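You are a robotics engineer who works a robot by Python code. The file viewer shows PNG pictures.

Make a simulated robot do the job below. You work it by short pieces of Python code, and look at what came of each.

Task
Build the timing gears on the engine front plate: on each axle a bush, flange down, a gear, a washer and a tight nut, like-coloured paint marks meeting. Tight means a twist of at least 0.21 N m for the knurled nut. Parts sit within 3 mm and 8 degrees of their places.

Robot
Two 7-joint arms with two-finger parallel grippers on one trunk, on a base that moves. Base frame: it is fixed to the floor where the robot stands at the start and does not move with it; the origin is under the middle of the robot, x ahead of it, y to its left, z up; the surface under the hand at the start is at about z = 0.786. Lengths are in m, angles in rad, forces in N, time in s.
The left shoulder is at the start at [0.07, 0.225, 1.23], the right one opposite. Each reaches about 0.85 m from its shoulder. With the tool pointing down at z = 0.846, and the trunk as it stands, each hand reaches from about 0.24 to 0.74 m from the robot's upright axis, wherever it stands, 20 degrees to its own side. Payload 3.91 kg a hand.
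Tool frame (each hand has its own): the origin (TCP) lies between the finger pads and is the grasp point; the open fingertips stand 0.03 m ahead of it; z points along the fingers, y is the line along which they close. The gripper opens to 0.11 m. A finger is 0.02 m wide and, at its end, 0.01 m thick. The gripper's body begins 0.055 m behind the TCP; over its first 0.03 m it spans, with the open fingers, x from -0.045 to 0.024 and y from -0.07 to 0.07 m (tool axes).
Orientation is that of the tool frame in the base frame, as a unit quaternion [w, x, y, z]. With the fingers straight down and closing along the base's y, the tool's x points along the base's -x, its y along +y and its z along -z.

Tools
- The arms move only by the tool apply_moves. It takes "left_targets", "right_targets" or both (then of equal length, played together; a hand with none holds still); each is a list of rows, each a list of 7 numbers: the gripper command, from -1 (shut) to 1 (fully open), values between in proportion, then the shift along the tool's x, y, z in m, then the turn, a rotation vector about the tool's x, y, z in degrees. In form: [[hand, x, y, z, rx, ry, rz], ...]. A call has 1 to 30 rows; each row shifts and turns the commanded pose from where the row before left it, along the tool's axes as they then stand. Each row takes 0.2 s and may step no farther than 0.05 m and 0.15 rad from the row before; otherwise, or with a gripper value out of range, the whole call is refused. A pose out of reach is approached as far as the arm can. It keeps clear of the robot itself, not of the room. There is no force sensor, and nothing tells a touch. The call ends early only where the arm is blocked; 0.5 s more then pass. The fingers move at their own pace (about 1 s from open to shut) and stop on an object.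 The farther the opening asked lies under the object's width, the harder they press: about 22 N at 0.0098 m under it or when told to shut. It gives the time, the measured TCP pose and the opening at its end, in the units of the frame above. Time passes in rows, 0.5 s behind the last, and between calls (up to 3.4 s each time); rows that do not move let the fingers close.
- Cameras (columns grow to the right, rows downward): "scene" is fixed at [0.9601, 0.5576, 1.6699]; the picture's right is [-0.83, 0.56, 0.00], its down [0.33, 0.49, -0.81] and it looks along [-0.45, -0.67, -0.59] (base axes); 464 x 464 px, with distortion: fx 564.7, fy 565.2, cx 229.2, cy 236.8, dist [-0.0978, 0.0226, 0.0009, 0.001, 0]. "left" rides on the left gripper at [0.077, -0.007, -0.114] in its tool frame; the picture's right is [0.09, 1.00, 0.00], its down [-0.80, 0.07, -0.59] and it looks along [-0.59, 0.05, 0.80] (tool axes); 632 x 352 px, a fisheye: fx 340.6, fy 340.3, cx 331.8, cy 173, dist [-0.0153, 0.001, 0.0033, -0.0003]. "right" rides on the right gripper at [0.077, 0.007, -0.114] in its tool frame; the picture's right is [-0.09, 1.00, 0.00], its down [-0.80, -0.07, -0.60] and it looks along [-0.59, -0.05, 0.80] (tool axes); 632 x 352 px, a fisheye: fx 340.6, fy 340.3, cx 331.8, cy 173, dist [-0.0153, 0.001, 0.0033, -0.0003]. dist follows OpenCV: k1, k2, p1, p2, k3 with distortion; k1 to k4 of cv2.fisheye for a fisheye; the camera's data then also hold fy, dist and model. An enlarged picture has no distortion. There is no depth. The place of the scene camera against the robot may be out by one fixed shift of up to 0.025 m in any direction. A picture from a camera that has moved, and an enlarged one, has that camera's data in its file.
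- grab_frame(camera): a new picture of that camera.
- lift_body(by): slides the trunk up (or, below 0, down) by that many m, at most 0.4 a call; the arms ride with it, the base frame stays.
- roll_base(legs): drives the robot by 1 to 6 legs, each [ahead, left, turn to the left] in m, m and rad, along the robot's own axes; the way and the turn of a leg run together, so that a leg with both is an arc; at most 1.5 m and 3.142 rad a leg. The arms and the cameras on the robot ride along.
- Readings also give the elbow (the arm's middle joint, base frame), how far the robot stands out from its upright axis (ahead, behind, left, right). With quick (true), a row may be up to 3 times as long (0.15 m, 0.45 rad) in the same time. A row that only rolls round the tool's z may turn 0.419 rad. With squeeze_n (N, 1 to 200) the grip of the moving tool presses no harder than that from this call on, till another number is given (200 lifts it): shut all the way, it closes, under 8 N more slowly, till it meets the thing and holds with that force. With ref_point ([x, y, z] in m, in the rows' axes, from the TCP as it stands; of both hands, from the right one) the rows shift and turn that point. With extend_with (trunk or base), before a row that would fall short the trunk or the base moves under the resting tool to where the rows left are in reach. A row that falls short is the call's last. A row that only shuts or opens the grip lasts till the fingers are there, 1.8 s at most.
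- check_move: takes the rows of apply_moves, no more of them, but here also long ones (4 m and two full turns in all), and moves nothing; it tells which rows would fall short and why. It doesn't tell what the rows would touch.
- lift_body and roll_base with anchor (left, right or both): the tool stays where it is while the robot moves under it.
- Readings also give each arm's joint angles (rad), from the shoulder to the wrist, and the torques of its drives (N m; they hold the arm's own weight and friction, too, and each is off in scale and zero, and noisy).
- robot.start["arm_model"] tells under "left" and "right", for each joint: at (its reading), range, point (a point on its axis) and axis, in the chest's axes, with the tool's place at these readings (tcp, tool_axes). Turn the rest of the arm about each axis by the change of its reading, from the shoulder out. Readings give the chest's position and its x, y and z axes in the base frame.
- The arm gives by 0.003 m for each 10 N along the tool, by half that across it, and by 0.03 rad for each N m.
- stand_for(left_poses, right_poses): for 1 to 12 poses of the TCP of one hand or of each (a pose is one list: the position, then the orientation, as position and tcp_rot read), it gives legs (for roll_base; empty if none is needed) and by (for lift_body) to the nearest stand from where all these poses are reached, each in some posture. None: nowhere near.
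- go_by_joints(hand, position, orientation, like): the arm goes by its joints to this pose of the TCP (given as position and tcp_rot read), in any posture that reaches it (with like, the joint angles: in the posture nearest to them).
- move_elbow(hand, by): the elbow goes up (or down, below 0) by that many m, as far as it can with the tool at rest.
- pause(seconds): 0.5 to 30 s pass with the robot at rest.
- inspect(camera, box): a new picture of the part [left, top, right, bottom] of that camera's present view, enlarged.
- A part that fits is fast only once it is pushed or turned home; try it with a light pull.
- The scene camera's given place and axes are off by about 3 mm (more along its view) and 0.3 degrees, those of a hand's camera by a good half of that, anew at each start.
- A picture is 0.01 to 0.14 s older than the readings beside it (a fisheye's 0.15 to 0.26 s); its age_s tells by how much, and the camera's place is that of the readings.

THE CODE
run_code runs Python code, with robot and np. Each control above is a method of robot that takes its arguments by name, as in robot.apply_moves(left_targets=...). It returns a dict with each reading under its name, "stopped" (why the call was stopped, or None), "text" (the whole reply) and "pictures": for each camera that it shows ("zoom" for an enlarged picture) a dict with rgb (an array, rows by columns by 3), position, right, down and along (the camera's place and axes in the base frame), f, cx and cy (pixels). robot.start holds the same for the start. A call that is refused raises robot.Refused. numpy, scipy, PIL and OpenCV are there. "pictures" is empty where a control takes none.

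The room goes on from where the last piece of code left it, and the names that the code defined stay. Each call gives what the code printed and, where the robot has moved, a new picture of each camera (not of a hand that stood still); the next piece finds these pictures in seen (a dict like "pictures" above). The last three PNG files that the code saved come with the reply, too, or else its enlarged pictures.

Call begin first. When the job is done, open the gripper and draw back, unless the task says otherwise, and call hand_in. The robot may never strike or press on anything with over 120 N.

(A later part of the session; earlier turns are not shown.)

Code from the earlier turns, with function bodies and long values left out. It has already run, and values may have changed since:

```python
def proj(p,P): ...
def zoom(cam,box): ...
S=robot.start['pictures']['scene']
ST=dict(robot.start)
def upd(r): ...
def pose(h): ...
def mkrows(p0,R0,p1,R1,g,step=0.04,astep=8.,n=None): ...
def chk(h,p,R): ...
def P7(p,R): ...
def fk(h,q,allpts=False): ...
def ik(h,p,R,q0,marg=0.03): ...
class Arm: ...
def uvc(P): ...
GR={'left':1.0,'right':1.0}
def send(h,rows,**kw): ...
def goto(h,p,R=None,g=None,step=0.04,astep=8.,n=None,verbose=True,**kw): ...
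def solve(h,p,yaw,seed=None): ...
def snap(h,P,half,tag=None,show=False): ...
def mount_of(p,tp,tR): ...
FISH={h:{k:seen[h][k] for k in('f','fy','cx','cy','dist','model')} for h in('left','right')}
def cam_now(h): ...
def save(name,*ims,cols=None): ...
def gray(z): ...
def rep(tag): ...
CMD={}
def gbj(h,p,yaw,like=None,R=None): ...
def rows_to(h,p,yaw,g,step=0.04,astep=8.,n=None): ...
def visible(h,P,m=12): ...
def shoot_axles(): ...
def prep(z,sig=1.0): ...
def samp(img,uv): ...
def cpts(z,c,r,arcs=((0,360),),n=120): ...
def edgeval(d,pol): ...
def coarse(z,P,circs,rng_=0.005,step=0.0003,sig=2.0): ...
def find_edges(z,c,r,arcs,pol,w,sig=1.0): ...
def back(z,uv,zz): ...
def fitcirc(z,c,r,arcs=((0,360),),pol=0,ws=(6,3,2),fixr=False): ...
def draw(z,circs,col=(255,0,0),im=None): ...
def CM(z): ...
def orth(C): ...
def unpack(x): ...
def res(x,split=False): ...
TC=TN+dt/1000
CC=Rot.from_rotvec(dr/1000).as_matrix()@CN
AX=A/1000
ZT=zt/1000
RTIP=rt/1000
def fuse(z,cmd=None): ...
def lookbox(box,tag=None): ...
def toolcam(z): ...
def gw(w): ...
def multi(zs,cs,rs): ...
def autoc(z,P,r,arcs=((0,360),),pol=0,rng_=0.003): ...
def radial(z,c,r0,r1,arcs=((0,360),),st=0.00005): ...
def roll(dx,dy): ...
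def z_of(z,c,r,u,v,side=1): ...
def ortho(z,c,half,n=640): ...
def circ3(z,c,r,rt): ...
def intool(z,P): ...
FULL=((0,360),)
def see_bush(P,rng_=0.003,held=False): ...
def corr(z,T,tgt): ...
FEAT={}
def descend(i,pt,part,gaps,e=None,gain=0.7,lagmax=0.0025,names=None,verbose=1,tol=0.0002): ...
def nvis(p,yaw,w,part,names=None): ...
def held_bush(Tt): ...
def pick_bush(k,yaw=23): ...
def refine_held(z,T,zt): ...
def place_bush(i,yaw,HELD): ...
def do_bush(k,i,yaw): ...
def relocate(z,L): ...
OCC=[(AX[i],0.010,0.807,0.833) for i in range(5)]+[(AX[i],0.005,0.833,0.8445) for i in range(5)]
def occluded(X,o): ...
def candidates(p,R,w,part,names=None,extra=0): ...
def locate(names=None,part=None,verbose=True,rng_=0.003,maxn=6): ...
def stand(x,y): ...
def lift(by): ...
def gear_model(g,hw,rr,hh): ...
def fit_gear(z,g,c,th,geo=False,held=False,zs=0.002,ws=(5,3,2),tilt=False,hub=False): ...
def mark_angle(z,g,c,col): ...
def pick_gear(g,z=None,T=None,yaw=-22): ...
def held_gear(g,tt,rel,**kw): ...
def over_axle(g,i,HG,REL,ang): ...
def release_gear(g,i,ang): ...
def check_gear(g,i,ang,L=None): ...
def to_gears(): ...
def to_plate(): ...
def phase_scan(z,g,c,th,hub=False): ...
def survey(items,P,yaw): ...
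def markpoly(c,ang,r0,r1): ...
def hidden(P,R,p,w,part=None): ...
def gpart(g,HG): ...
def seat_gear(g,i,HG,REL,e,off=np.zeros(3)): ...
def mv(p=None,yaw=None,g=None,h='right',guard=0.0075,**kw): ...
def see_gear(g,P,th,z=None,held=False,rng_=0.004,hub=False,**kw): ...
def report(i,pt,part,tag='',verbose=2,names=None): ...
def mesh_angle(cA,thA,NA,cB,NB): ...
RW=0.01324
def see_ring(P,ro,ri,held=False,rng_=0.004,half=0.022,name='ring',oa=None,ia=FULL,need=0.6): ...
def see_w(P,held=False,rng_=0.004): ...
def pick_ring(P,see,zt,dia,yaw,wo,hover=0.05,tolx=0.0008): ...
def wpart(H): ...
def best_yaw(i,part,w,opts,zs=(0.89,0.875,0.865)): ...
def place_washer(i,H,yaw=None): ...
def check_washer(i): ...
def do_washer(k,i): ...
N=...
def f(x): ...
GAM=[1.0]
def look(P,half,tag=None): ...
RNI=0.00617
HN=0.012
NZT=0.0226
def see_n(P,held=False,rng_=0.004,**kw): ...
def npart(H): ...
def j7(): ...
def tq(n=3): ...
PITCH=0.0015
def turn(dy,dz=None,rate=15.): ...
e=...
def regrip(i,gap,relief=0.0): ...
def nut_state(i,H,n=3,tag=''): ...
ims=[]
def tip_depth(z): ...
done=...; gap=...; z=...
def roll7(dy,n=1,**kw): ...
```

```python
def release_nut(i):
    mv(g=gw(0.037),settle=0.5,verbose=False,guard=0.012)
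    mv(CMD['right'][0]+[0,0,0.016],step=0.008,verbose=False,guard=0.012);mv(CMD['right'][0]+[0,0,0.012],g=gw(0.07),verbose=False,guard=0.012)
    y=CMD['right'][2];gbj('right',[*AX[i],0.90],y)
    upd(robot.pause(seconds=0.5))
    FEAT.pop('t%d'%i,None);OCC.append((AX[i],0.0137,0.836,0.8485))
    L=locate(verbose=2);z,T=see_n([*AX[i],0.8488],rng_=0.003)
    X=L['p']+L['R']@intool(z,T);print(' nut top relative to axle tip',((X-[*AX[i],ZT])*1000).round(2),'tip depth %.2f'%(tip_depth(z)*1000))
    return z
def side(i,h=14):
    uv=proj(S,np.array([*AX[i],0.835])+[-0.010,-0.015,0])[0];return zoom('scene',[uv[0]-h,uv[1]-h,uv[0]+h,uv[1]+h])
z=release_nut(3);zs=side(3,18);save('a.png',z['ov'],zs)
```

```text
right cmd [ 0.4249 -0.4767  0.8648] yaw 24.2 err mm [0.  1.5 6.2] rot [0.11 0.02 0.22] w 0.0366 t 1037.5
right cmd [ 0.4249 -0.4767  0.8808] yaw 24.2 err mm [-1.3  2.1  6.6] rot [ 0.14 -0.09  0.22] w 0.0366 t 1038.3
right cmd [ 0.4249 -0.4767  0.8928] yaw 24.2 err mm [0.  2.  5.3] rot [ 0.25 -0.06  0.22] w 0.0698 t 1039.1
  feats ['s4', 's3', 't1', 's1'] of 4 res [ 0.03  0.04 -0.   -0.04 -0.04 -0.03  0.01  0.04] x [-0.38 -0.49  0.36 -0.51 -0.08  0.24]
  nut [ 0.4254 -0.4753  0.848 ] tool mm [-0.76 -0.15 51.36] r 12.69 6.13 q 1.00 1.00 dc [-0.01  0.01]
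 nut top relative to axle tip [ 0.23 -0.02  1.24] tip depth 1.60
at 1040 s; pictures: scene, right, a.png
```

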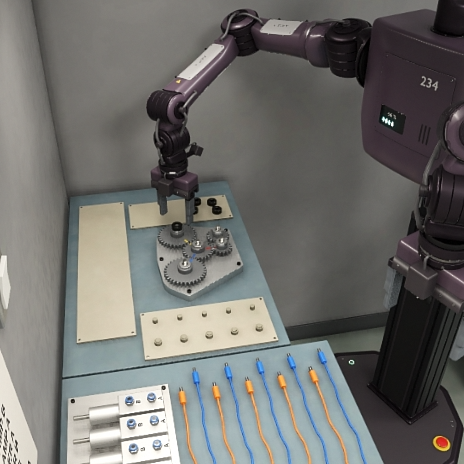

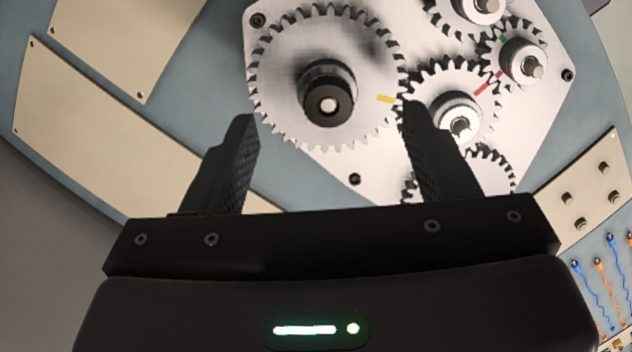

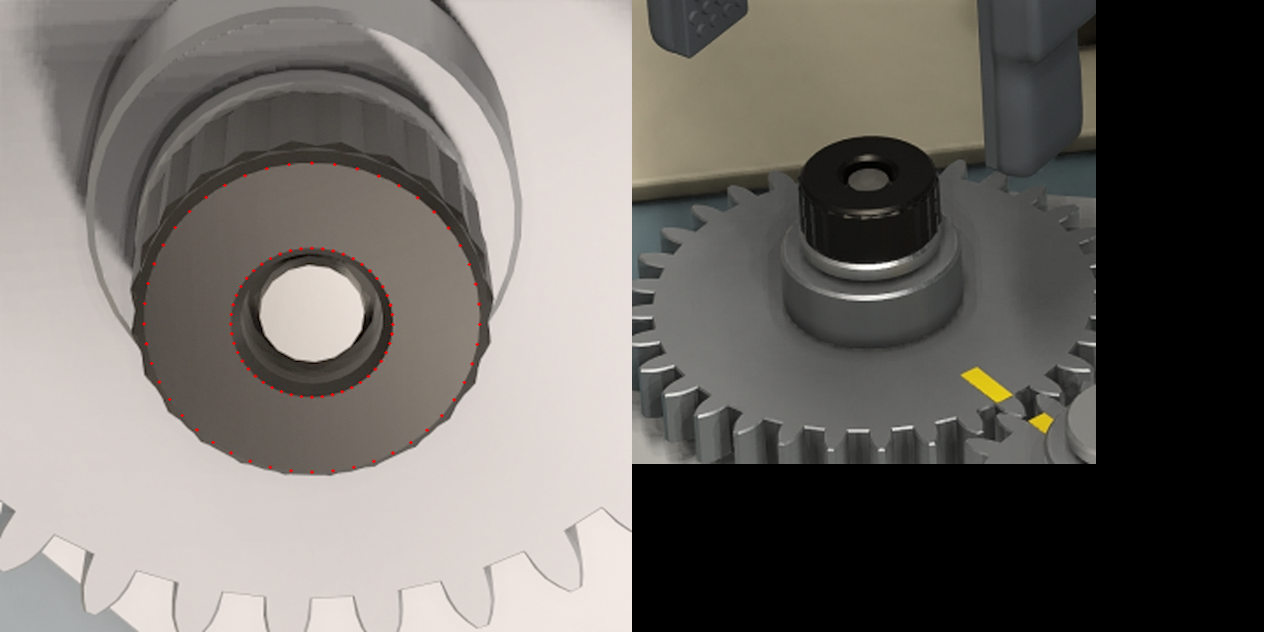

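```python
_look2=look
def add_nut(i): FEAT['n%d'%i]=(np.array([*AX[i],0.8486]),0.00614,FULL,0)
add_nut(3)
def look(P,half,tag=None):
    g=GAM[0]
    if g==1 and abs(P[2]-0.8486)<1e-6: GAM[0]=0.55
    try: return _look2(P,half,tag)
    finally: GAM[0]=g
def start_nut(i,H):
    NB=H+[0,0,HN];NP=npart(H)
    mv([*AX[i],0.905],verbose=False)
    mv(yaw=CMD['right'][2]+np.degrees(j7()+2.8),verbose=False)
    p=np.array([*AX[i],ZT+NB[2]+0.012])-(CMD['right'][1]@NB)*[1,1,0];mv(p,step=0.01,settle=0.5,verbose=False)
    pp,R=pose('right');z,T=see_n(pp+R@H,held=True,rng_=0.003);assert np.linalg.norm(refine_held(z,T,H[2])-H)<0.0006
    L,e,ok=descend(i,NB,NP,[0.007,0.004,0.0015],gain=0.6)
    for k in range(2):
        if np.abs(e[:2]).max()>0.0007: L,e,ok=descend(i,NB,NP,[0.001],e,gain=0.5)
    assert ok and np.abs(e[:2]).max()<0.0012
    L,e,ok=descend(i,NB,NP,[-0.001,-0.003],e,gain=0.4,tol=0.0003,lagmax=0.002);assert ok
    off0=(L['p']-CMD['right'][0])[2]
    mv(CMD['right'][0]+[0,0,-0.0061-e[2]],step=0.002,settle=0.5,verbose=False)
    L,e=report(i,NB,NP,'push',1);print('   lag %.2f'%(((L['p']-CMD['right'][0])[2]-off0)*1000),tq(2).round(2))
    assert e[2]<-0.0033
    z,T=see_n(L['p']+L['R']@H,held=True,rng_=0.003);d0=tip_depth(z)
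    turn(-np.degrees(2.86-j7()))
    g_,tw,z=nut_state(i,H,1,'stroke');d1=tip_depth(z);print('tip depth %.2f -> %.2f'%(d0*1000,d1*1000))
    assert d0-d1>0.0007
    return d1,z
def run_down(i,d):
    first=True
    for s_ in range(6):
        H,z=regrip(i,d-HN,0.0012 if first else 0);first=False
        CMD['right'][0]=z['p'].copy();d=tip_depth(z)
        left=(d-0.00168)/PITCH*360;room=np.degrees(2.86-j7());print('tip depth %.2f, %.0f deg left'%(d*1000,left))
        if left>room-110:
            turn(-min(room,max(30,left-10)));pp,R=pose('right');upd(robot.pause(seconds=0.5))
            z,T=see_n(pp+R@H,held=True,rng_=0.003);d=tip_depth(z);continue
        if left>40: turn(-(left-30))
        return H
    raise RuntimeError('not down')
def tighten(i,H):
    log=[]
    while j7()<2.75 and len(log)<40:
        a=roll7(-3.5);log.append(a[:2])
        hi=[k for k,x in enumerate(log) if x[0]>=0.22]
        if hi and len(log)-hi[0]>=20: break
    print('twist',[x[0] for x in log]);print('width',[round(x[1]*1000,1) for x in log])
    upd(robot.pause(seconds=0.5));pp,R=pose('right');z,T=see_n(pp+R@H,held=True,rng_=0.003);print('tip depth %.2f'%(tip_depth(z)*1000),'j7',j7())
    return max(x[0] for x in log),z
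def fetch_nut(k,yaw):
    mv([*CMD['right'][0][:2],0.905],verbose=False);mv([0.38,-0.44,0.905],yaw,verbose=False)
    z1,z2,H=pick_ring(N[k],see_n,NZT,0.0275,yaw,0.038,hover=0.052,tolx=0.0005);print('elbow',uvc(ST['right_elbow']))
    return z2,H
z2,HNUT=fetch_nut(1,228)
d,z=start_nut(4,HNUT);save('a.png',z2['ov'],z['ov'])
```

```text
nut [ 0.3138 -0.5847  0.7976] tool mm [-2.47 -0.11 52.76] r 12.76 6.17 q 0.81 0.96 dc [0. 0.]
  nut [ 0.313 -0.585  0.798] tool mm [ 0.59 -0.32 24.08] r 12.78 6.19 q 0.85 0.95 dc [0.   0.01]
  nut [ 0.3136 -0.5846  0.7978] tool mm [-0.15  0.58 23.04] r 12.73 6.16 q 0.89 0.95 dc [-0.  0.]
right cmd [ 0.3128 -0.5846  0.8204] yaw 228.0 err mm [-0.1 -0.2 -0.6] rot [ 0.24 -0.27  0.16] w 0.0258 t 1055.2
  nut [ 0.3131 -0.5852  0.7978] tool mm [ 0.01  0.27 22.48] r 12.72 6.13 q 0.88 0.97 dc [-0.05 -0.04]
  nut [ 0.3121 -0.5833  0.8811] tool mm [-0.51  0.21 23.42] r 12.77 6.17 q 0.85 0.97 dc [-0.02 -0.01]
held [-0.31  0.24 23.04] [-0.3   0.23 23.04]
elbow [ 0.2718 -0.4955  1.3183]
  nut [ 0.4794 -0.3411  0.8725] tool mm [-0.08  0.25 22.68] r 12.72 6.14 q 0.97 0.88 dc [ 0.01 -0.02]
start part - axle tip mm [-1.14  0.07 13.17] | true-cmd [-1.08  0.04  1.17] n 2 rms 0.01 tilt [ 0.8  1.7 -3.6] 1062.7
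gap 7.0 part - axle tip mm [-0.69 -0.77  6.43] | true-cmd [-1.33 -0.8   0.6 ] n 1 rms 0.00 tilt [ 0.9  1.4 -3.3] 1063.9
gap 4.0 part - axle tip mm [-0.04  0.04  4.1 ] | true-cmd [-1.09 -0.42  0.7 ] n 2 rms 0.01 tilt [-0.1  1.4 -1.1] 1065.1
no features
Traceback (most recent call last):
  File "code75", line 16, in start_nut
    L,e,ok=descend(i,NB,NP,[0.007,0.004,0.0015],gain=0.6)
           ~~~~~~~^^^^^^^^^^^^^^^^^^^^^^^^^^^^^^^^^^^^^^^
  File "code30", line 9, in descend
    L,e=report(i,pt,part,'gap %.1f'%(gp*1000),verbose,names)
        ~~~~~~^^^^^^^^^^^^^^^^^^^^^^^^^^^^^^^^^^^^^^^^^^^^^^
  File "code56", line 4, in report
    L,e=_report(i,pt,part,tag,verbose,names)
        ~~~~~~~^^^^^^^^^^^^^^^^^^^^^^^^^^^^^
  File "code29", line 63, in report
    L=locate(names,part=part,verbose=verbose);X=L['p']+L['R']@pt;e=(X-[*AX[i],ZT])*1000
                                                ~^^^^^
TypeError: 'NoneType' object is not subscriptable
at 1066 s; pictures: scene, right, 2687_zoom.png, 2688_zoom.png, 2689_zoom.png
```

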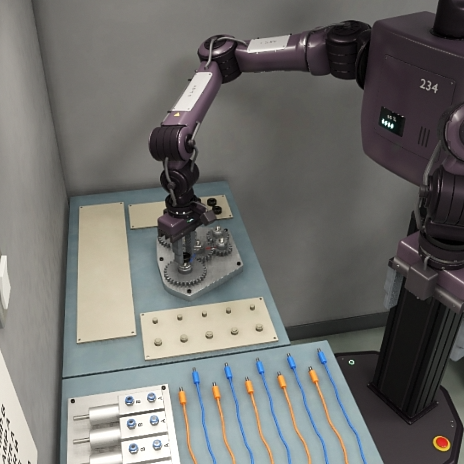

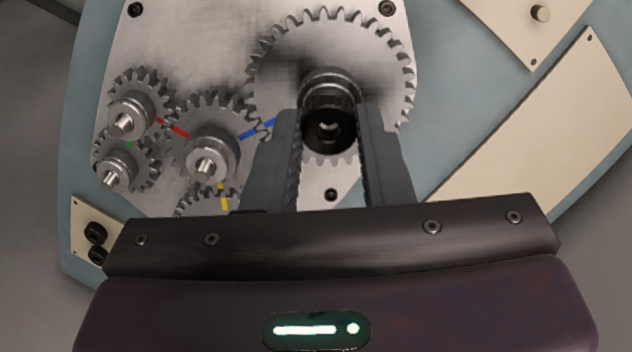

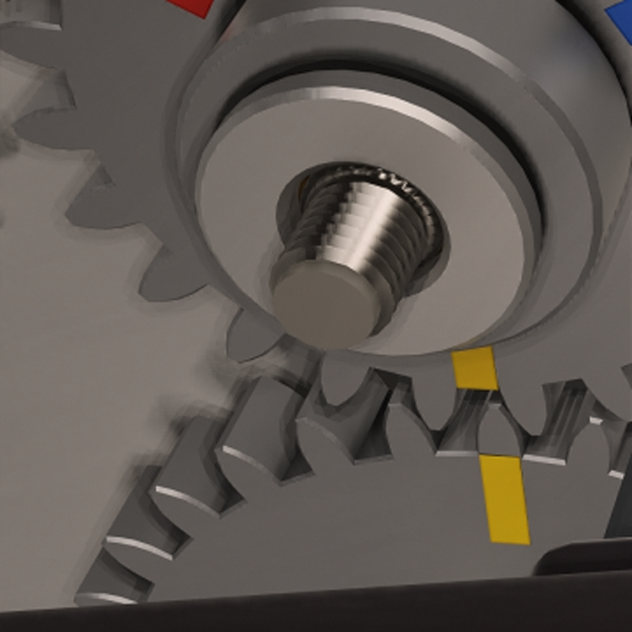

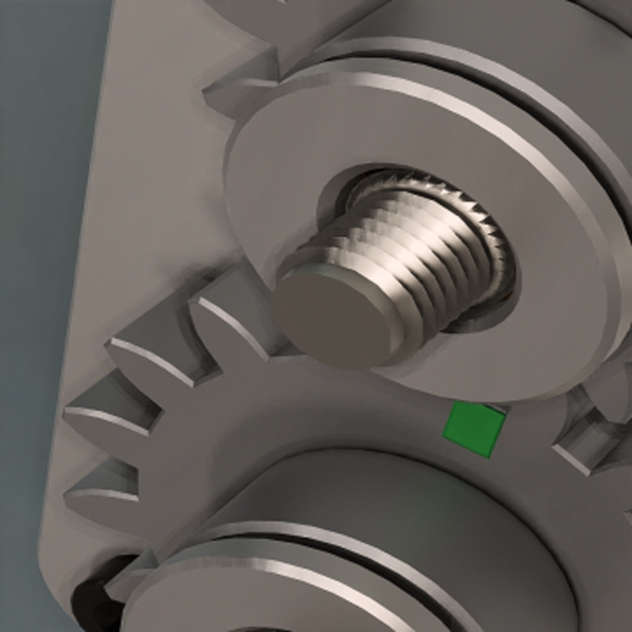

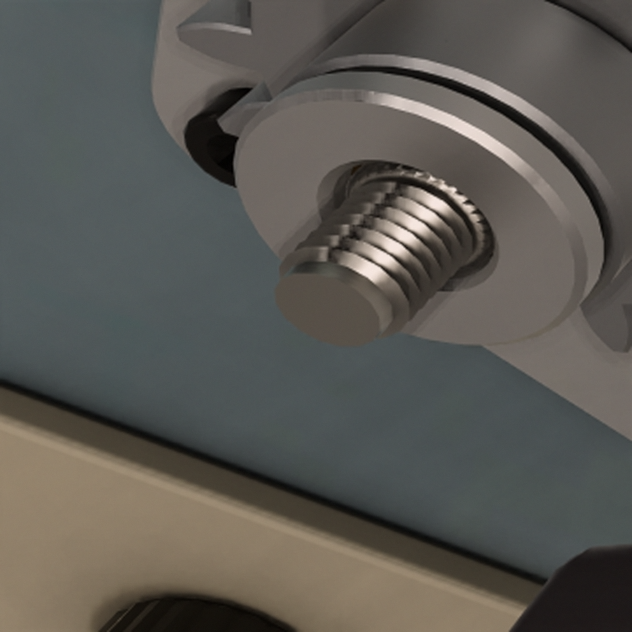

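```python
for i,o in {0:(0.15,0.27),1:(0.32,0.28),2:(-0.01,-0.06),4:(0.23,0.05)}.items():
    FEAT['w%d'%i]=(np.array([*(AX[i]+np.array(o)/1000),0.8359]),RW,((-120,120),),0)
def candidates(p,R,w,part,names=None,extra=0):
    C=R@CC;cn=dict(FISH['right'],position=p+R@TC,right=C[:,0],down=C[:,1],along=C[:,2]);cand=[]
    for nm in (names or FEAT):
        P,r,arcs,pol=FEAT[nm];uv=proj(cn,P)[0];m=r/np.linalg.norm(P-cn['position'])*340+extra
        if not(m+8<uv[0]<624-m and m-3<uv[1]<215): continue
        a0=np.arctan2(cn['position'][1]-P[1],cn['position'][0]-P[0])
        aa=[a for lo,hi in arcs for a in np.arange(lo,hi,10)];ok=[]
        for a in aa:
            X=P+r*np.array([np.cos(a0+np.radians(a+5)),np.sin(a0+np.radians(a+5)),0])
            if not hidden(X,R,p,w,part) and not occluded(X,cn['position']): ok.append(a)
        if len(ok)<(13 if r>0.008 else 0.83*len(aa)): continue
        cand.append((np.linalg.norm(P-p)+(0.05 if nm[0]=='d' else 0),nm,tuple((a,a+10) for a in ok)))
    return sorted(cand)
L,e=report(4,HNUT+[0,0,HN],npart(HNUT),'now',2);save('b.png',*L['ims'])
def add_nut(i):
    FEAT['n%d'%i]=(np.array([*AX[i],0.8486]),0.00614,FULL,0);FEAT.pop('w%d'%i,None)
def start_nut2(i,H,e):
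    NB=H+[0,0,HN];NP=npart(H)
    for k in range(2):
        if np.abs(e[:2]).max()>0.0007: L,e,ok=descend(i,NB,NP,[0.001],e,gain=0.5)
    assert np.abs(e[:2]).max()<0.0012
    L,e,ok=descend(i,NB,NP,[-0.001,-0.003],e,gain=0.4,tol=0.0003,lagmax=0.002);assert ok
    off0=(L['p']-CMD['right'][0])[2]
    mv(CMD['right'][0]+[0,0,-0.0061-e[2]],step=0.002,settle=0.5,verbose=False)
    L,e=report(i,NB,NP,'push',1);print('   lag %.2f'%(((L['p']-CMD['right'][0])[2]-off0)*1000),tq(2).round(2))
    assert e[2]<-0.0033
    z,T=see_n(L['p']+L['R']@H,held=True,rng_=0.003);d0=tip_depth(z)
    turn(-np.degrees(2.86-j7()))
    g_,tw,z=nut_state(i,H,1,'stroke');d1=tip_depth(z);print('tip depth %.2f -> %.2f'%(d0*1000,d1*1000))
    save('a.png',z['ov'])
    assert d0-d1>0.0007
    return d1,z
def start_nut(i,H):
    NB=H+[0,0,HN];NP=npart(H)
    mv([*AX[i],0.905],verbose=False)
    mv(yaw=CMD['right'][2]+np.degrees(j7()+2.8),verbose=False)
    p=np.array([*AX[i],ZT+NB[2]+0.012])-(CMD['right'][1]@NB)*[1,1,0];mv(p,step=0.01,settle=0.5,verbose=False)
    pp,R=pose('right');z,T=see_n(pp+R@H,held=True,rng_=0.003);assert np.linalg.norm(refine_held(z,T,H[2])-H)<0.0006
    L,e,ok=descend(i,NB,NP,[0.007,0.004,0.0015],gain=0.6);assert ok
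    return start_nut2(i,H,e)
assert L['n']>=2
d,z=start_nut2(4,HNUT,e)
```

```text
feats ['s2', 's1'] of 5 res [-0.01 -0.01  0.01  0.01] x [-1.08 -0.71  0.32 -0.14  0.26  0.24]
now part - axle tip mm [-0.09 -0.13  1.81] | true-cmd [-1.12 -0.6   1.01] n 2 rms 0.01 tilt [ 0.3  1.8 -3.4] 1066.2
gap -1.0 part - axle tip mm [-0.06 -0.09 -1.19] | true-cmd [-1.08 -0.59  0.82] n 3 rms 0.04 tilt [ 0.9  2.1 -3.1] 1067.3
gap -3.0 part - axle tip mm [-0.32 -0.42 -3.06] | true-cmd [-1.36 -0.9   0.76] n 3 rms 0.07 tilt [ 0.5  1.8 -3. ] 1068.2
push part - axle tip mm [-0.06 -0.44 -4.59] | true-cmd [-1.01 -0.95  2.27] n 5 rms 0.07 tilt [ 1.3  4.4 -3. ] 1069.4
   lag 1.51 [12.97  2.62  6.66  1.02  0.1  -0.26 -0.02]
  nut [ 0.4808 -0.3403  0.8545] tool mm [ 0.38  0.32 22.14] r 12.69 6.11 q 1.00 0.88 dc [-0.   -0.06]
  nut [ 0.4815 -0.3413  0.8531] tool mm [-0.04  0.25 22.8 ] r 12.75 6.15 q 0.97 0.92 dc [ 0.04 -0.06]
stroke yaw -39 gap mm [ 0.17 -0.24 -5.97] true-cmd [-0.92 -1.01  2.24] n 5 twist -0.10 j7 2.798 w 0.0258 t 1079.7
tip depth 8.95 -> 6.55
at 1080 s; pictures: scene, right, b.png, a.png
```

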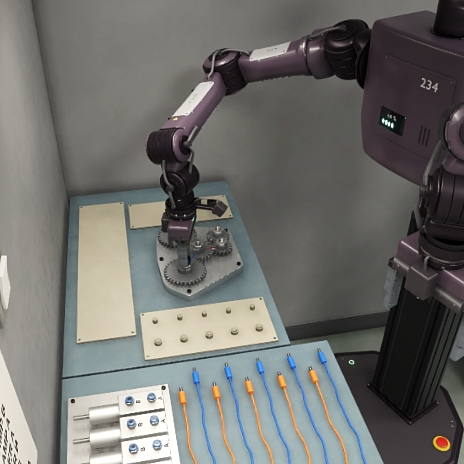

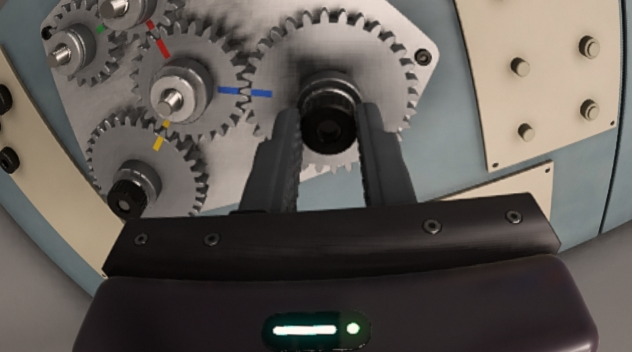

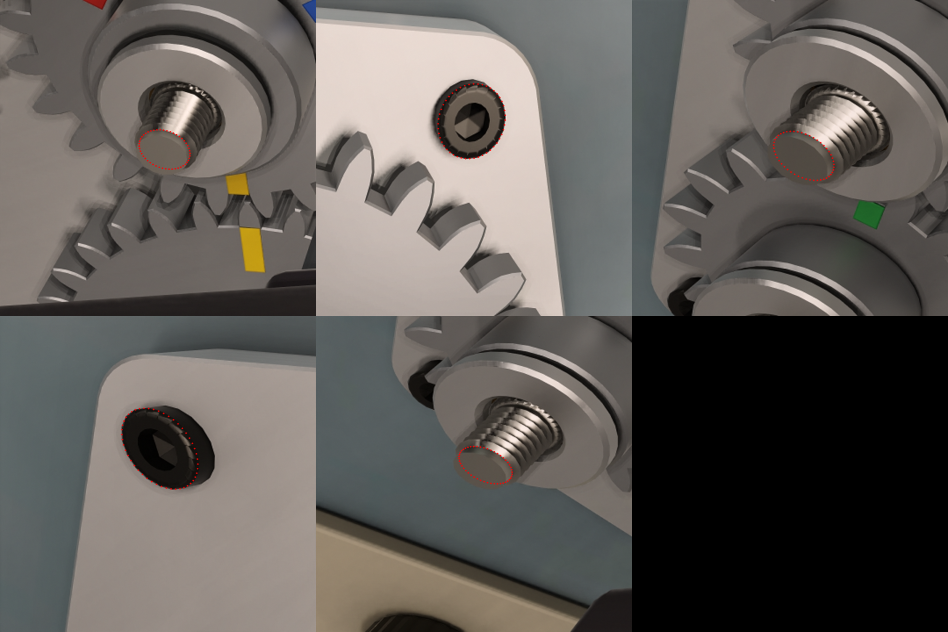

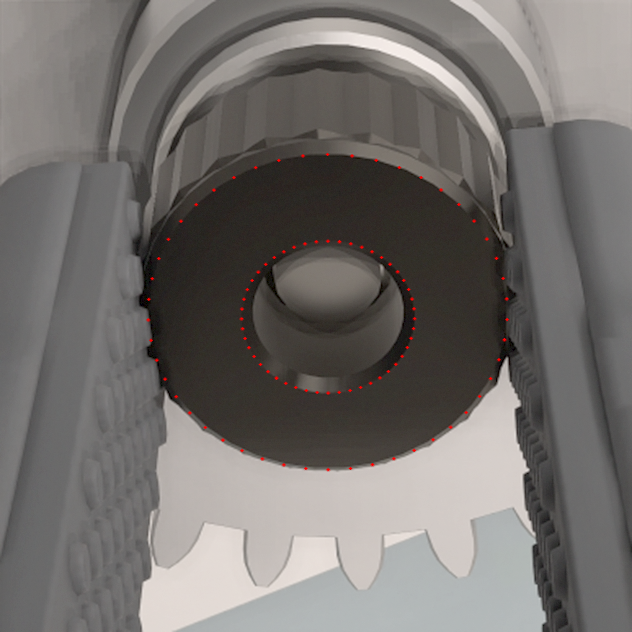

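```python
def gauge(z,pred):
    m=tip_depth(z);return (m if abs(m-pred)<0.0005 else pred),m
def run_down(i,d):
    first=True
    for s_ in range(6):
        H,z=regrip(i,d-HN,0.0012 if first else 0);first=False
        CMD['right'][0]=z['p'].copy();d,m=gauge(z,d)
        left=(d-0.00168)/PITCH*360;room=np.degrees(2.86-j7());print('tip depth %.2f (seen %.2f), %.0f deg left'%(d*1000,m*1000,left))
        if left>room-130:
            a=min(room,max(30,left-10));turn(-a);d-=PITCH*a/360;upd(robot.pause(seconds=0.5));pp,R=pose('right')
            z,T=see_n(pp+R@H,held=True,rng_=0.003);d,m=gauge(z,d);print('   after stroke %.2f (seen %.2f)'%(d*1000,m*1000));continue
        if left>40: turn(-(left-30))
        return H
    raise RuntimeError('not down')
H=run_down(4,d)
pk,z=tighten(4,H);print('peak',pk)
if pk>=0.28:
    z2=release_nut(4);add_nut(4);save('a.png',z['ov'],z2['ov'],side(4,18))
else: save('a.png',z['ov'])
```

```text
nut [ 0.4816 -0.342   0.8525] tool mm [ 0.05  0.15 24.1 ] r 12.65 6.12 q 0.99 0.96 dc [-0.   -0.02]
  nut [ 0.481  -0.3413  0.8529] tool mm [-0.2   0.53 23.41] r 12.69 6.14 q 0.96 0.95 dc [-0.   -0.03]
  nut [ 0.481  -0.3418  0.8523] tool mm [ 0.08  0.93 22.56] r 12.62 6.12 q 1.00 0.96 dc [-0.   -0.01]
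  nut [ 0.481  -0.3423  0.8524] tool mm [ 0.38 -0.04 22.81] r 12.63 6.11 q 0.97 0.95 dc [ 0.   -0.02]
tip depth 6.90 (seen 6.90), 1253 deg left
  nut [ 0.4814 -0.342   0.8498] tool mm [-0.33  0.2  23.83] r 12.87 6.21 q 0.97 0.92 dc [ 0.03 -0.04]
   after stroke 5.56 (seen 5.00)
  nut [ 0.4812 -0.3421  0.8511] tool mm [ 0.05 -0.44 23.29] r 12.61 6.11 q 0.96 0.95 dc [-0.   -0.02]
  nut [ 0.4811 -0.3421  0.8511] tool mm [ 0.1  -0.47 23.22] r 12.61 6.10 q 0.97 0.96 dc [-0.01 -0.03]
  nut [ 0.4809 -0.342   0.8512] tool mm [-0.13  1.05 23.11] r 12.62 6.11 q 1.00 0.96 dc [-0.   -0.03]
  nut [ 0.481  -0.3431  0.8519] tool mm [ 0.11  0.12 22.39] r 12.68 6.14 q 0.97 0.94 dc [-0.   -0.02]
tip depth 5.56 (seen 5.00), 932 deg left
  nut [ 0.4806 -0.342   0.8504] tool mm [ 0.2   0.27 22.43] r 12.69 6.14 q 0.95 0.88 dc [ 0.02 -0.02]
   after stroke 4.23 (seen 3.65)
  nut [ 0.4809 -0.3421  0.85  ] tool mm [ 0.26 -0.5  24.55] r 12.63 6.12 q 0.96 0.93 dc [-0.   -0.02]
  nut [ 0.4805 -0.3423  0.85  ] tool mm [-0.99 -0.21 22.78] r 12.63 6.11 q 0.99 0.93 dc [-0.   -0.02]
  nut [ 0.4809 -0.3421  0.8503] tool mm [ 0.74  0.3  22.92] r 12.65 6.13 q 0.99 0.93 dc [ 0.01 -0.02]
  nut [ 0.4808 -0.3421  0.8501] tool mm [ 0.63  0.29 23.05] r 12.63 6.12 q 0.99 0.94 dc [-0.   -0.02]
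  nut [ 0.4807 -0.3417  0.8504] tool mm [-0.37  1.13 22.38] r 12.66 6.13 q 0.97 0.94 dc [-0.01 -0.03]
tip depth 4.23 (seen 3.65), 612 deg left
  nut [ 0.4811 -0.342   0.8472] tool mm [-1.15  0.17 23.68] r 12.92 6.25 q 1.00 0.83 dc [ 0.03 -0.03]
   after stroke 2.90 (seen 2.30)
  nut [ 0.481  -0.3415  0.8486] tool mm [-0.13  1.16 22.94] r 12.61 6.11 q 0.99 0.93 dc [ 0.   -0.03]
  nut [ 0.4811 -0.3415  0.8485] tool mm [-0.22  1.13 22.97] r 12.61 6.11 q 0.99 0.94 dc [-0.01 -0.03]
  nut [ 0.4812 -0.3415  0.8484] tool mm [-0.17  1.13 23.  ] r 12.60 6.10 q 0.99 0.94 dc [-0.   -0.03]
  nut [ 0.4806 -0.3417  0.8483] tool mm [ 0.14  0.1  23.34] r 12.59 6.10 q 0.97 0.93 dc [ 0.01 -0.03]
tip depth 2.90 (seen 2.30), 292 deg left
  nut [ 0.4811 -0.3414  0.848 ] tool mm [ 1.12  0.25 23.22] r 12.71 6.15 q 1.00 0.97 dc [0.02 0.01]
   after stroke 1.75 (seen 1.75)
  nut [ 0.4812 -0.3419  0.8489] tool mm [-0.43 -0.26 23.66] r 12.75 6.18 q 0.99 0.92 dc [-0.   -0.01]
  nut [ 0.4807 -0.342   0.8476] tool mm [-0.42  0.09 23.18] r 12.63 6.12 q 0.96 0.94 dc [ 0.   -0.02]
tip depth 1.75 (seen 1.75), 17 deg left
twist [0.29, 0.25, 0.18, 0.19, 0.11, 0.11, 0.01, 0.15, 0.23, 0.21, 0.25, 0.12, 0.25, 0.15, 0.06, 0.1, 0.15, 0.16, 0.28, 0.25]
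width [25.9, 25.7, 25.9, 25.9, 25.9, 25.9, 25.8, 25.6, 25.6, 25.6, 25.8, 25.9, 26.3, 26.3, 26.1, 25.8, 25.7, 25.7, 25.8, 25.7]
  nut [ 0.4804 -0.3414  0.8488] tool mm [-0.52  0.29 22.41] r 12.65 6.16 q 0.95 0.96 dc [0.03 0.03]
tip depth 1.75 j7 -1.546
peak 0.29
  feats ['s2', 's3'] of 2 res [ 0.02  0.02 -0.02 -0.02] x [-0.25 -0.47 -0.51  0.22 -0.06  0.63]
  nut [ 0.4803 -0.3419  0.8487] tool mm [ 0.43 -0.49 51.44] r 12.73 6.17 q 0.90 0.90 dc [-0.01 -0.02]
 nut top relative to axle tip [-0.33 -0.23  1.08] tip depth 1.70
at 1179 s; pictures: scene, right, a.png
```

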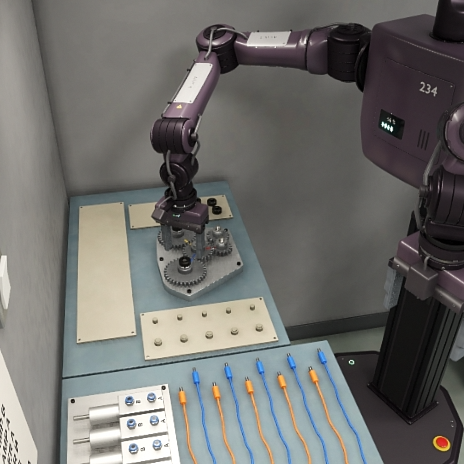

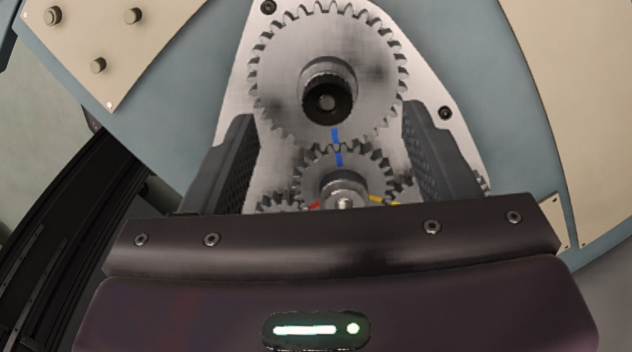

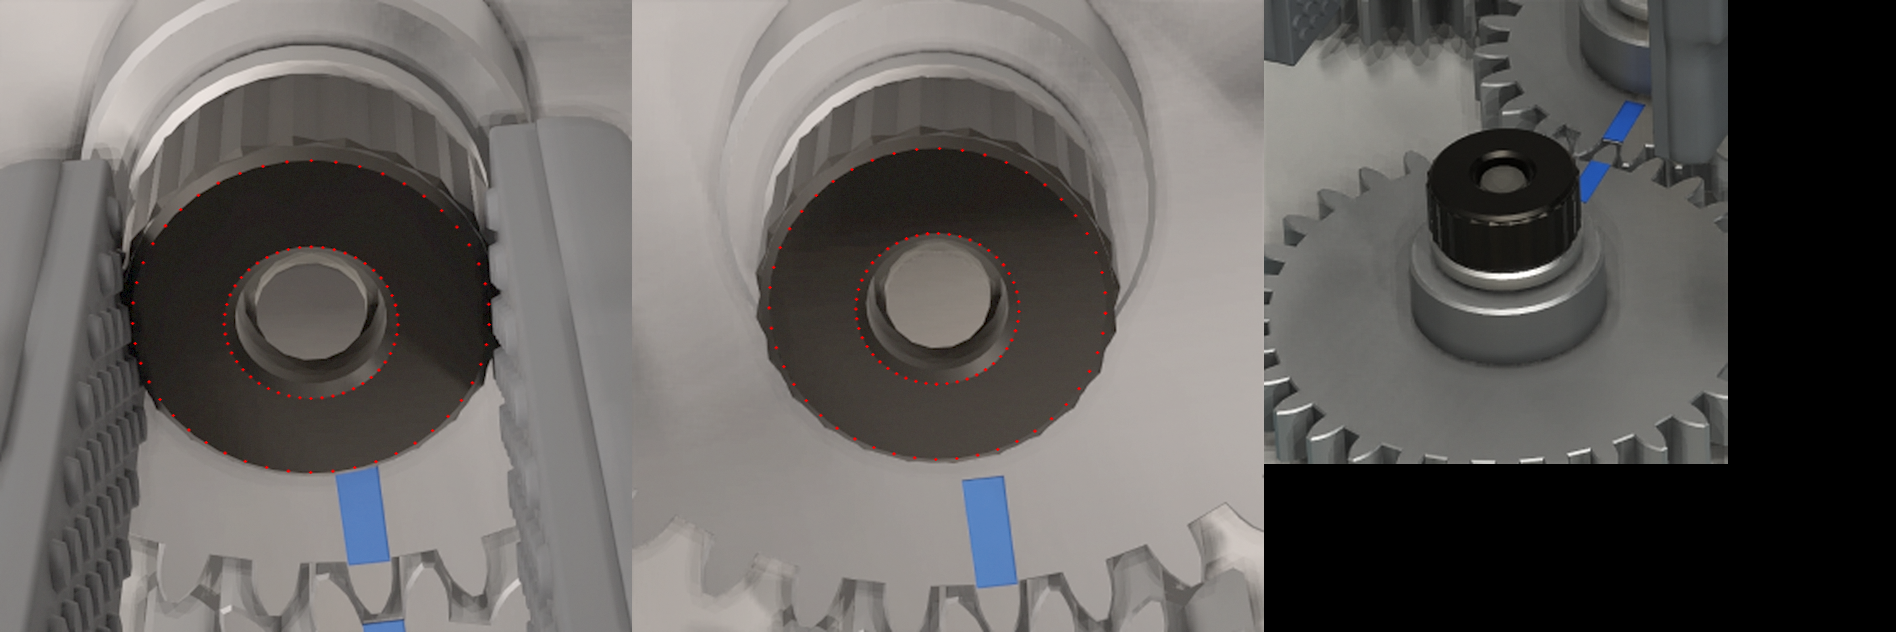

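```python
def gauge(z,pred):
    m=tip_depth(z);return (m if (abs(m-pred)<0.0007 and m<0.0055) else pred),m
def tighten(i,H,n=45,step=2.):
    log=[]
    while j7()<2.75 and len(log)<90:
        a=roll7(-step);log.append(a)
        hi=[k for k,x in enumerate(log) if x[0]>=0.22]
        if hi and len(log)-hi[0]>=n: break
    tw=np.array([x[0] for x in log]);print('twist',tw.tolist());print('width',[round(x[1]*1000,1) for x in log]);print('dt',[x[2] for x in log])
    upd(robot.pause(seconds=0.5));pp,R=pose('right');z,T=see_n(pp+R@H,held=True,rng_=0.003);print('tip depth %.2f'%(tip_depth(z)*1000),'j7',j7())
    return np.convolve(tw,np.ones(3)/3,'valid').max(),z
z2,HNUT=fetch_nut(3,245)
d,z=start_nut(2,HNUT)
H=run_down(2,0.00635)
pk,z=tighten(2,H);print('peak (mean of 3)',pk)
save('a.png',z2['ov'],z['ov'])
```

```text
nut [ 0.258  -0.5474  0.7971] tool mm [-0.82 -1.92 52.31] r 12.73 6.15 q 0.79 0.96 dc [ 0.   -0.01]
  nut [ 0.2582 -0.5473  0.7976] tool mm [-0.07  0.65 24.82] r 12.79 6.19 q 0.89 0.98 dc [0.01 0.  ]
  nut [ 0.2581 -0.5473  0.7969] tool mm [-0.84 -0.62 23.18] r 12.69 6.14 q 0.92 0.98 dc [0.01 0.01]
  nut [ 0.2582 -0.5473  0.7965] tool mm [ 0.02  0.41 23.32] r 12.71 6.15 q 0.89 0.97 dc [ 0.01 -0.  ]
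  nut [ 0.2584 -0.5473  0.7974] tool mm [ 0.19  0.49 22.22] r 12.84 6.21 q 0.92 0.97 dc [ 0.01 -0.  ]
right cmd [ 0.2579 -0.5468  0.8197] yaw 245.0 err mm [ 1.5  1.3 -0.8] rot [-0.16  0.04  0.09] w 0.0258 t 1191.8
  nut [ 0.2589 -0.5467  0.7974] tool mm [-0.33  0.27 22.05] r 12.70 6.14 q 0.90 0.97 dc [ 0.01 -0.01]
  nut [ 0.2584 -0.5471  0.8818] tool mm [-0.85  0.23 22.96] r 12.77 6.18 q 0.90 0.97 dc [0.   0.01]
held [-0.42  0.26 22.22] [-0.42  0.27 22.22]
elbow [ 0.2152 -0.5035  1.3095]
  nut [ 0.4151 -0.3934  0.8711] tool mm [-0.49  0.26 22.34] r 12.74 6.15 q 1.00 0.89 dc [ 0.02 -0.03]
start part - axle tip mm [ 0.61 -0.98 12.48] | true-cmd [ 0.67 -0.89  0.48] n 4 rms 0.03 tilt [-2.6  1.7 -0.5] 1198.9
gap 7.0 part - axle tip mm [-0.8  -0.18  7.45] | true-cmd [-0.37 -0.68  0.94] n 4 rms 0.03 tilt [-2.3  1.8 -0.7] 1200.3
gap 4.0 part - axle tip mm [-0.73  0.16  3.53] | true-cmd [-0.77 -0.35  0.47] n 4 rms 0.03 tilt [-2.3  2.1 -0.6] 1201.2
gap 1.5 part - axle tip mm [ 0.21 -0.15  1.64] | true-cmd [-0.28 -0.65  0.61] n 4 rms 0.04 tilt [-2.5  1.6 -0.3] 1202.2
gap -1.0 part - axle tip mm [-0.2  -0.75 -1.33] | true-cmd [-0.68 -1.24  0.28] n 4 rms 0.02 tilt [-2.9  2.1 -0.8] 1203.2
gap -3.0 part - axle tip mm [-0.04 -0.36 -3.23] | true-cmd [-0.53 -1.16  0.05] n 4 rms 0.04 tilt [-2.5  2.  -0.6] 1204.2
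push part - axle tip mm [-0.05 -0.11 -4.2 ] | true-cmd [-0.53 -0.89  1.94] n 4 rms 0.04 tilt [-3.2  2.  -0.5] 1205.2
   lag 1.90 [10.94  1.38  6.58  1.14  0.22 -0.02  0.01]
  nut [ 0.4147 -0.3926  0.8549] tool mm [ 0.    0.33 21.6 ] r 12.67 6.12 q 1.00 0.93 dc [-0.   -0.04]
  nut [ 0.4132 -0.3917  0.8534] tool mm [ 0.12  0.3  21.59] r 12.65 6.11 q 1.00 0.93 dc [ 0.01 -0.02]
stroke yaw -41 gap mm [ 0.01 -0.12 -5.66] true-cmd [-0.47 -1.3   1.84] n 4 twist -0.03 j7 2.803 w 0.026 t 1215.6
tip depth 7.80 -> 6.50
  nut [ 0.4137 -0.3933  0.8521] tool mm [-0.8  -0.25 24.56] r 12.62 6.11 q 0.95 0.94 dc [-0.   -0.02]
  nut [ 0.4145 -0.3926  0.8525] tool mm [-0.3   0.61 23.34] r 12.66 6.13 q 0.96 0.96 dc [ 0.   -0.03]
tip depth 6.35 (seen 6.45), 1121 deg left
  nut [ 0.4146 -0.3917  0.8526] tool mm [ 0.38  0.31 22.8 ] r 12.66 6.12 q 1.00 0.93 dc [ 0.   -0.01]
   after stroke 5.05 (seen 5.05)
  nut [ 0.4143 -0.3938  0.8516] tool mm [-0.37  0.53 23.68] r 12.70 6.15 q 0.96 0.94 dc [ 0.   -0.01]
  nut [ 0.4146 -0.3937  0.8512] tool mm [-0.95  0.2  23.04] r 12.66 6.14 q 0.95 0.93 dc [ 0. -0.]
  nut [ 0.4146 -0.3924  0.8513] tool mm [ 0.6   0.37 23.49] r 12.67 6.13 q 0.97 0.94 dc [-0.01 -0.02]
  nut [ 0.414  -0.3926  0.8513] tool mm [ 0.22  0.17 22.85] r 12.67 6.14 q 0.99 0.94 dc [-0.   -0.02]
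tip depth 5.05 (seen 5.05), 809 deg left
  nut [ 0.4138 -0.3929  0.8493] tool mm [ 0.07  0.28 23.03] r 12.77 6.17 q 1.00 0.91 dc [ 0.04 -0.04]
   after stroke 3.65 (seen 3.65)
  nut [ 0.4139 -0.3938  0.8493] tool mm [-0.55 -0.37 23.98] r 12.62 6.11 q 0.97 0.94 dc [ 0.   -0.02]
  nut [ 0.4144 -0.3927  0.8494] tool mm [-0.01  0.52 23.74] r 12.62 6.11 q 0.95 0.93 dc [-0.01 -0.02]
  nut [ 0.4144 -0.393   0.8496] tool mm [-0.26  0.26 22.86] r 12.64 6.13 q 0.95 0.96 dc [-0.01 -0.01]
tip depth 3.65 (seen 3.65), 473 deg left
  nut [ 0.4148 -0.3927  0.8481] tool mm [-0.41  0.24 23.25] r 12.78 6.18 q 1.00 0.93 dc [ 0.   -0.02]
   after stroke 2.25 (seen 2.25)
  nut [ 0.4139 -0.393   0.849 ] tool mm [-0.26  0.05 23.68] r 12.71 6.16 q 0.97 0.91 dc [-0.   -0.01]
  nut [ 0.414  -0.3928  0.8489] tool mm [-0.    0.21 23.75] r 12.70 6.16 q 0.97 0.93 dc [-0.01 -0.02]
  nut [ 0.4146 -0.3925  0.8485] tool mm [-0.11  0.38 22.62] r 12.67 6.14 q 0.97 0.93 dc [-0.01 -0.02]
tip depth 2.25 (seen 2.25), 137 deg left
twist [0.19, 0.18, 0.15, 0.23, 0.14, 0.16, 0.06, 0.16, 0.06, 0.03, 0.16, 0.2, 0.17, 0.21, 0.21, 0.19, 0.14, 0.22, 0.28, 0.33, 0.26, 0.21, 0.25, 0.29, 0.26, 0.36, 0.33, 0.34, 0.33, 0.24, 0.35, 0.22, 0.24, 0.21, 0.2, 0.14, 0.14, 0.04, 0.06, 0.03, 0.11, 0.14, 0.21, 0.22, 0.31, 0.27, 0.25, 0.25]
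width [25.8, 25.8, 25.8, 25.8, 25.8, 25.8, 26.0, 25.8, 25.7, 25.6, 25.6, 25.5, 25.5, 25.5, 25.5, 25.5, 25.5, 25.5, 25.5, 25.5, 25.5, 25.5, 25.5, 25.5, 25.5, 25.5, 25.5, 25.5, 25.6, 25.8, 25.9, 26.3, 26.3, 26.1, 26.1, 26.0, 26.0, 26.1, 26.1, 25.7, 25.6, 25.6, 25.6, 25.4, 25.4, 25.5, 25.8, 25.9]
dt [0.4, 0.4, 0.4, 0.4, 0.5, 0.4, 0.4, 0.5, 0.5, 0.4, 0.4, 0.4, 0.3, 0.5, 0.5, 0.4, 0.4, 0.5, 0.5, 0.5, 0.5, 0.7, 0.4, 0.4, 0.4, 0.5, 0.4, 0.5, 0.4, 0.5, 0.4, 0.4, 0.4, 0.5, 0.4, 0.6, 0.6, 0.4, 0.5, 0.4, 0.4, 0.4, 0.5, 0.4, 0.4, 0.5, 0.4, 0.5]
  nut [ 0.4132 -0.3929  0.8486] tool mm [-0.27  0.31 22.68] r 12.73 6.13 q 0.97 1.00 dc [0.02 0.05]
tip depth 1.70 j7 0.689
peak (mean of 3) 0.3433333333333333
at 1305 s; pictures: scene, right, a.png
```

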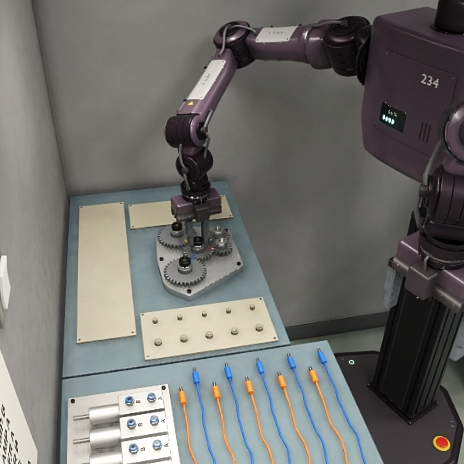

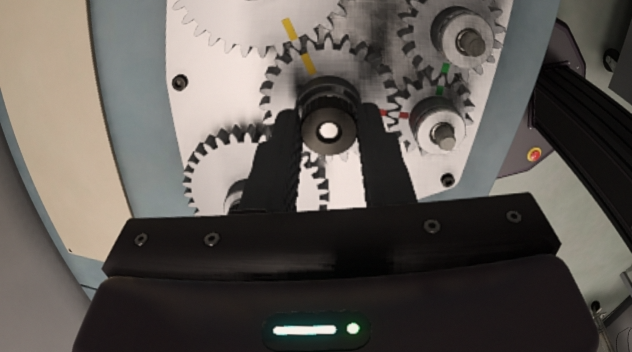

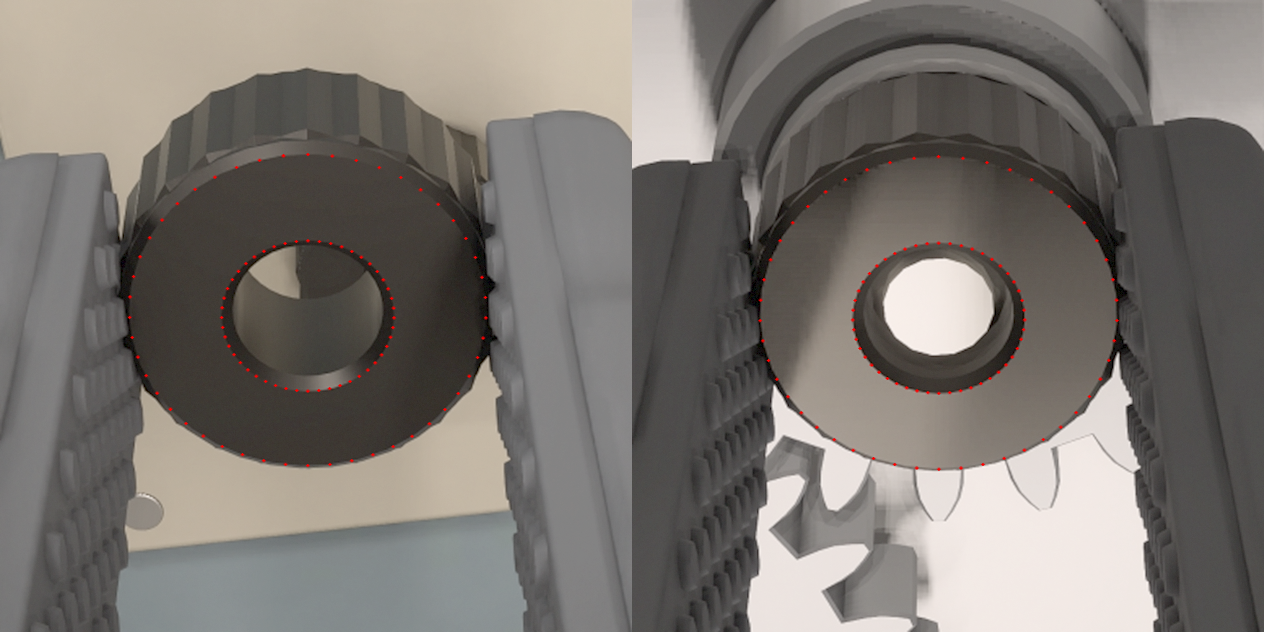

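```python
mv(g=gw(0.037),settle=0.5,verbose=False,guard=0.012)
b=[roll7(-2) for k in range(24)];print([x[0] for x in b],np.mean([x[0] for x in b]),[x[2] for x in b])
b=[roll7(2) for k in range(24)];print([x[0] for x in b],np.mean([x[0] for x in b]))
b=[roll7(-3.5) for k in range(14)];print([x[0] for x in b],np.mean([x[0] for x in b]))
```

```text
[-0.04, 0.07, 0.04, 0.07, 0.01, 0.01, 0.07, 0.01, -0.05, 0.03, -0.01, 0.01, 0.04, 0.02, 0.04, 0.09, -0.01, 0.04, 0.05, 0.04, 0.06, 0.01, 0.03, -0.1] 0.022083333333333333 [0.7, 0.6, 0.6, 0.5, 0.5, 0.4, 0.6, 0.6, 0.5, 0.4, 0.4, 0.5, 0.5, 0.6, 0.4, 0.6, 0.7, 0.5, 0.4, 0.5, 0.5, 0.5, 0.4, 0.7]
[-0.02, -0.07, 0.04, -0.03, 0.01, 0.01, 0.0, -0.04, -0.02, -0.04, 0.01, 0.01, -0.07, -0.02, 0.02, 0.04, -0.03, 0.04, 0.03, 0.02, -0.01, -0.06, 0.01, -0.03] -0.008333333333333333
[0.03, 0.03, -0.01, -0.03, 0.0, -0.01, 0.05, 0.09, 0.03, 0.03, -0.04, 0.06, -0.03, 0.01] 0.015
at 1338 s; pictures: scene, right
```

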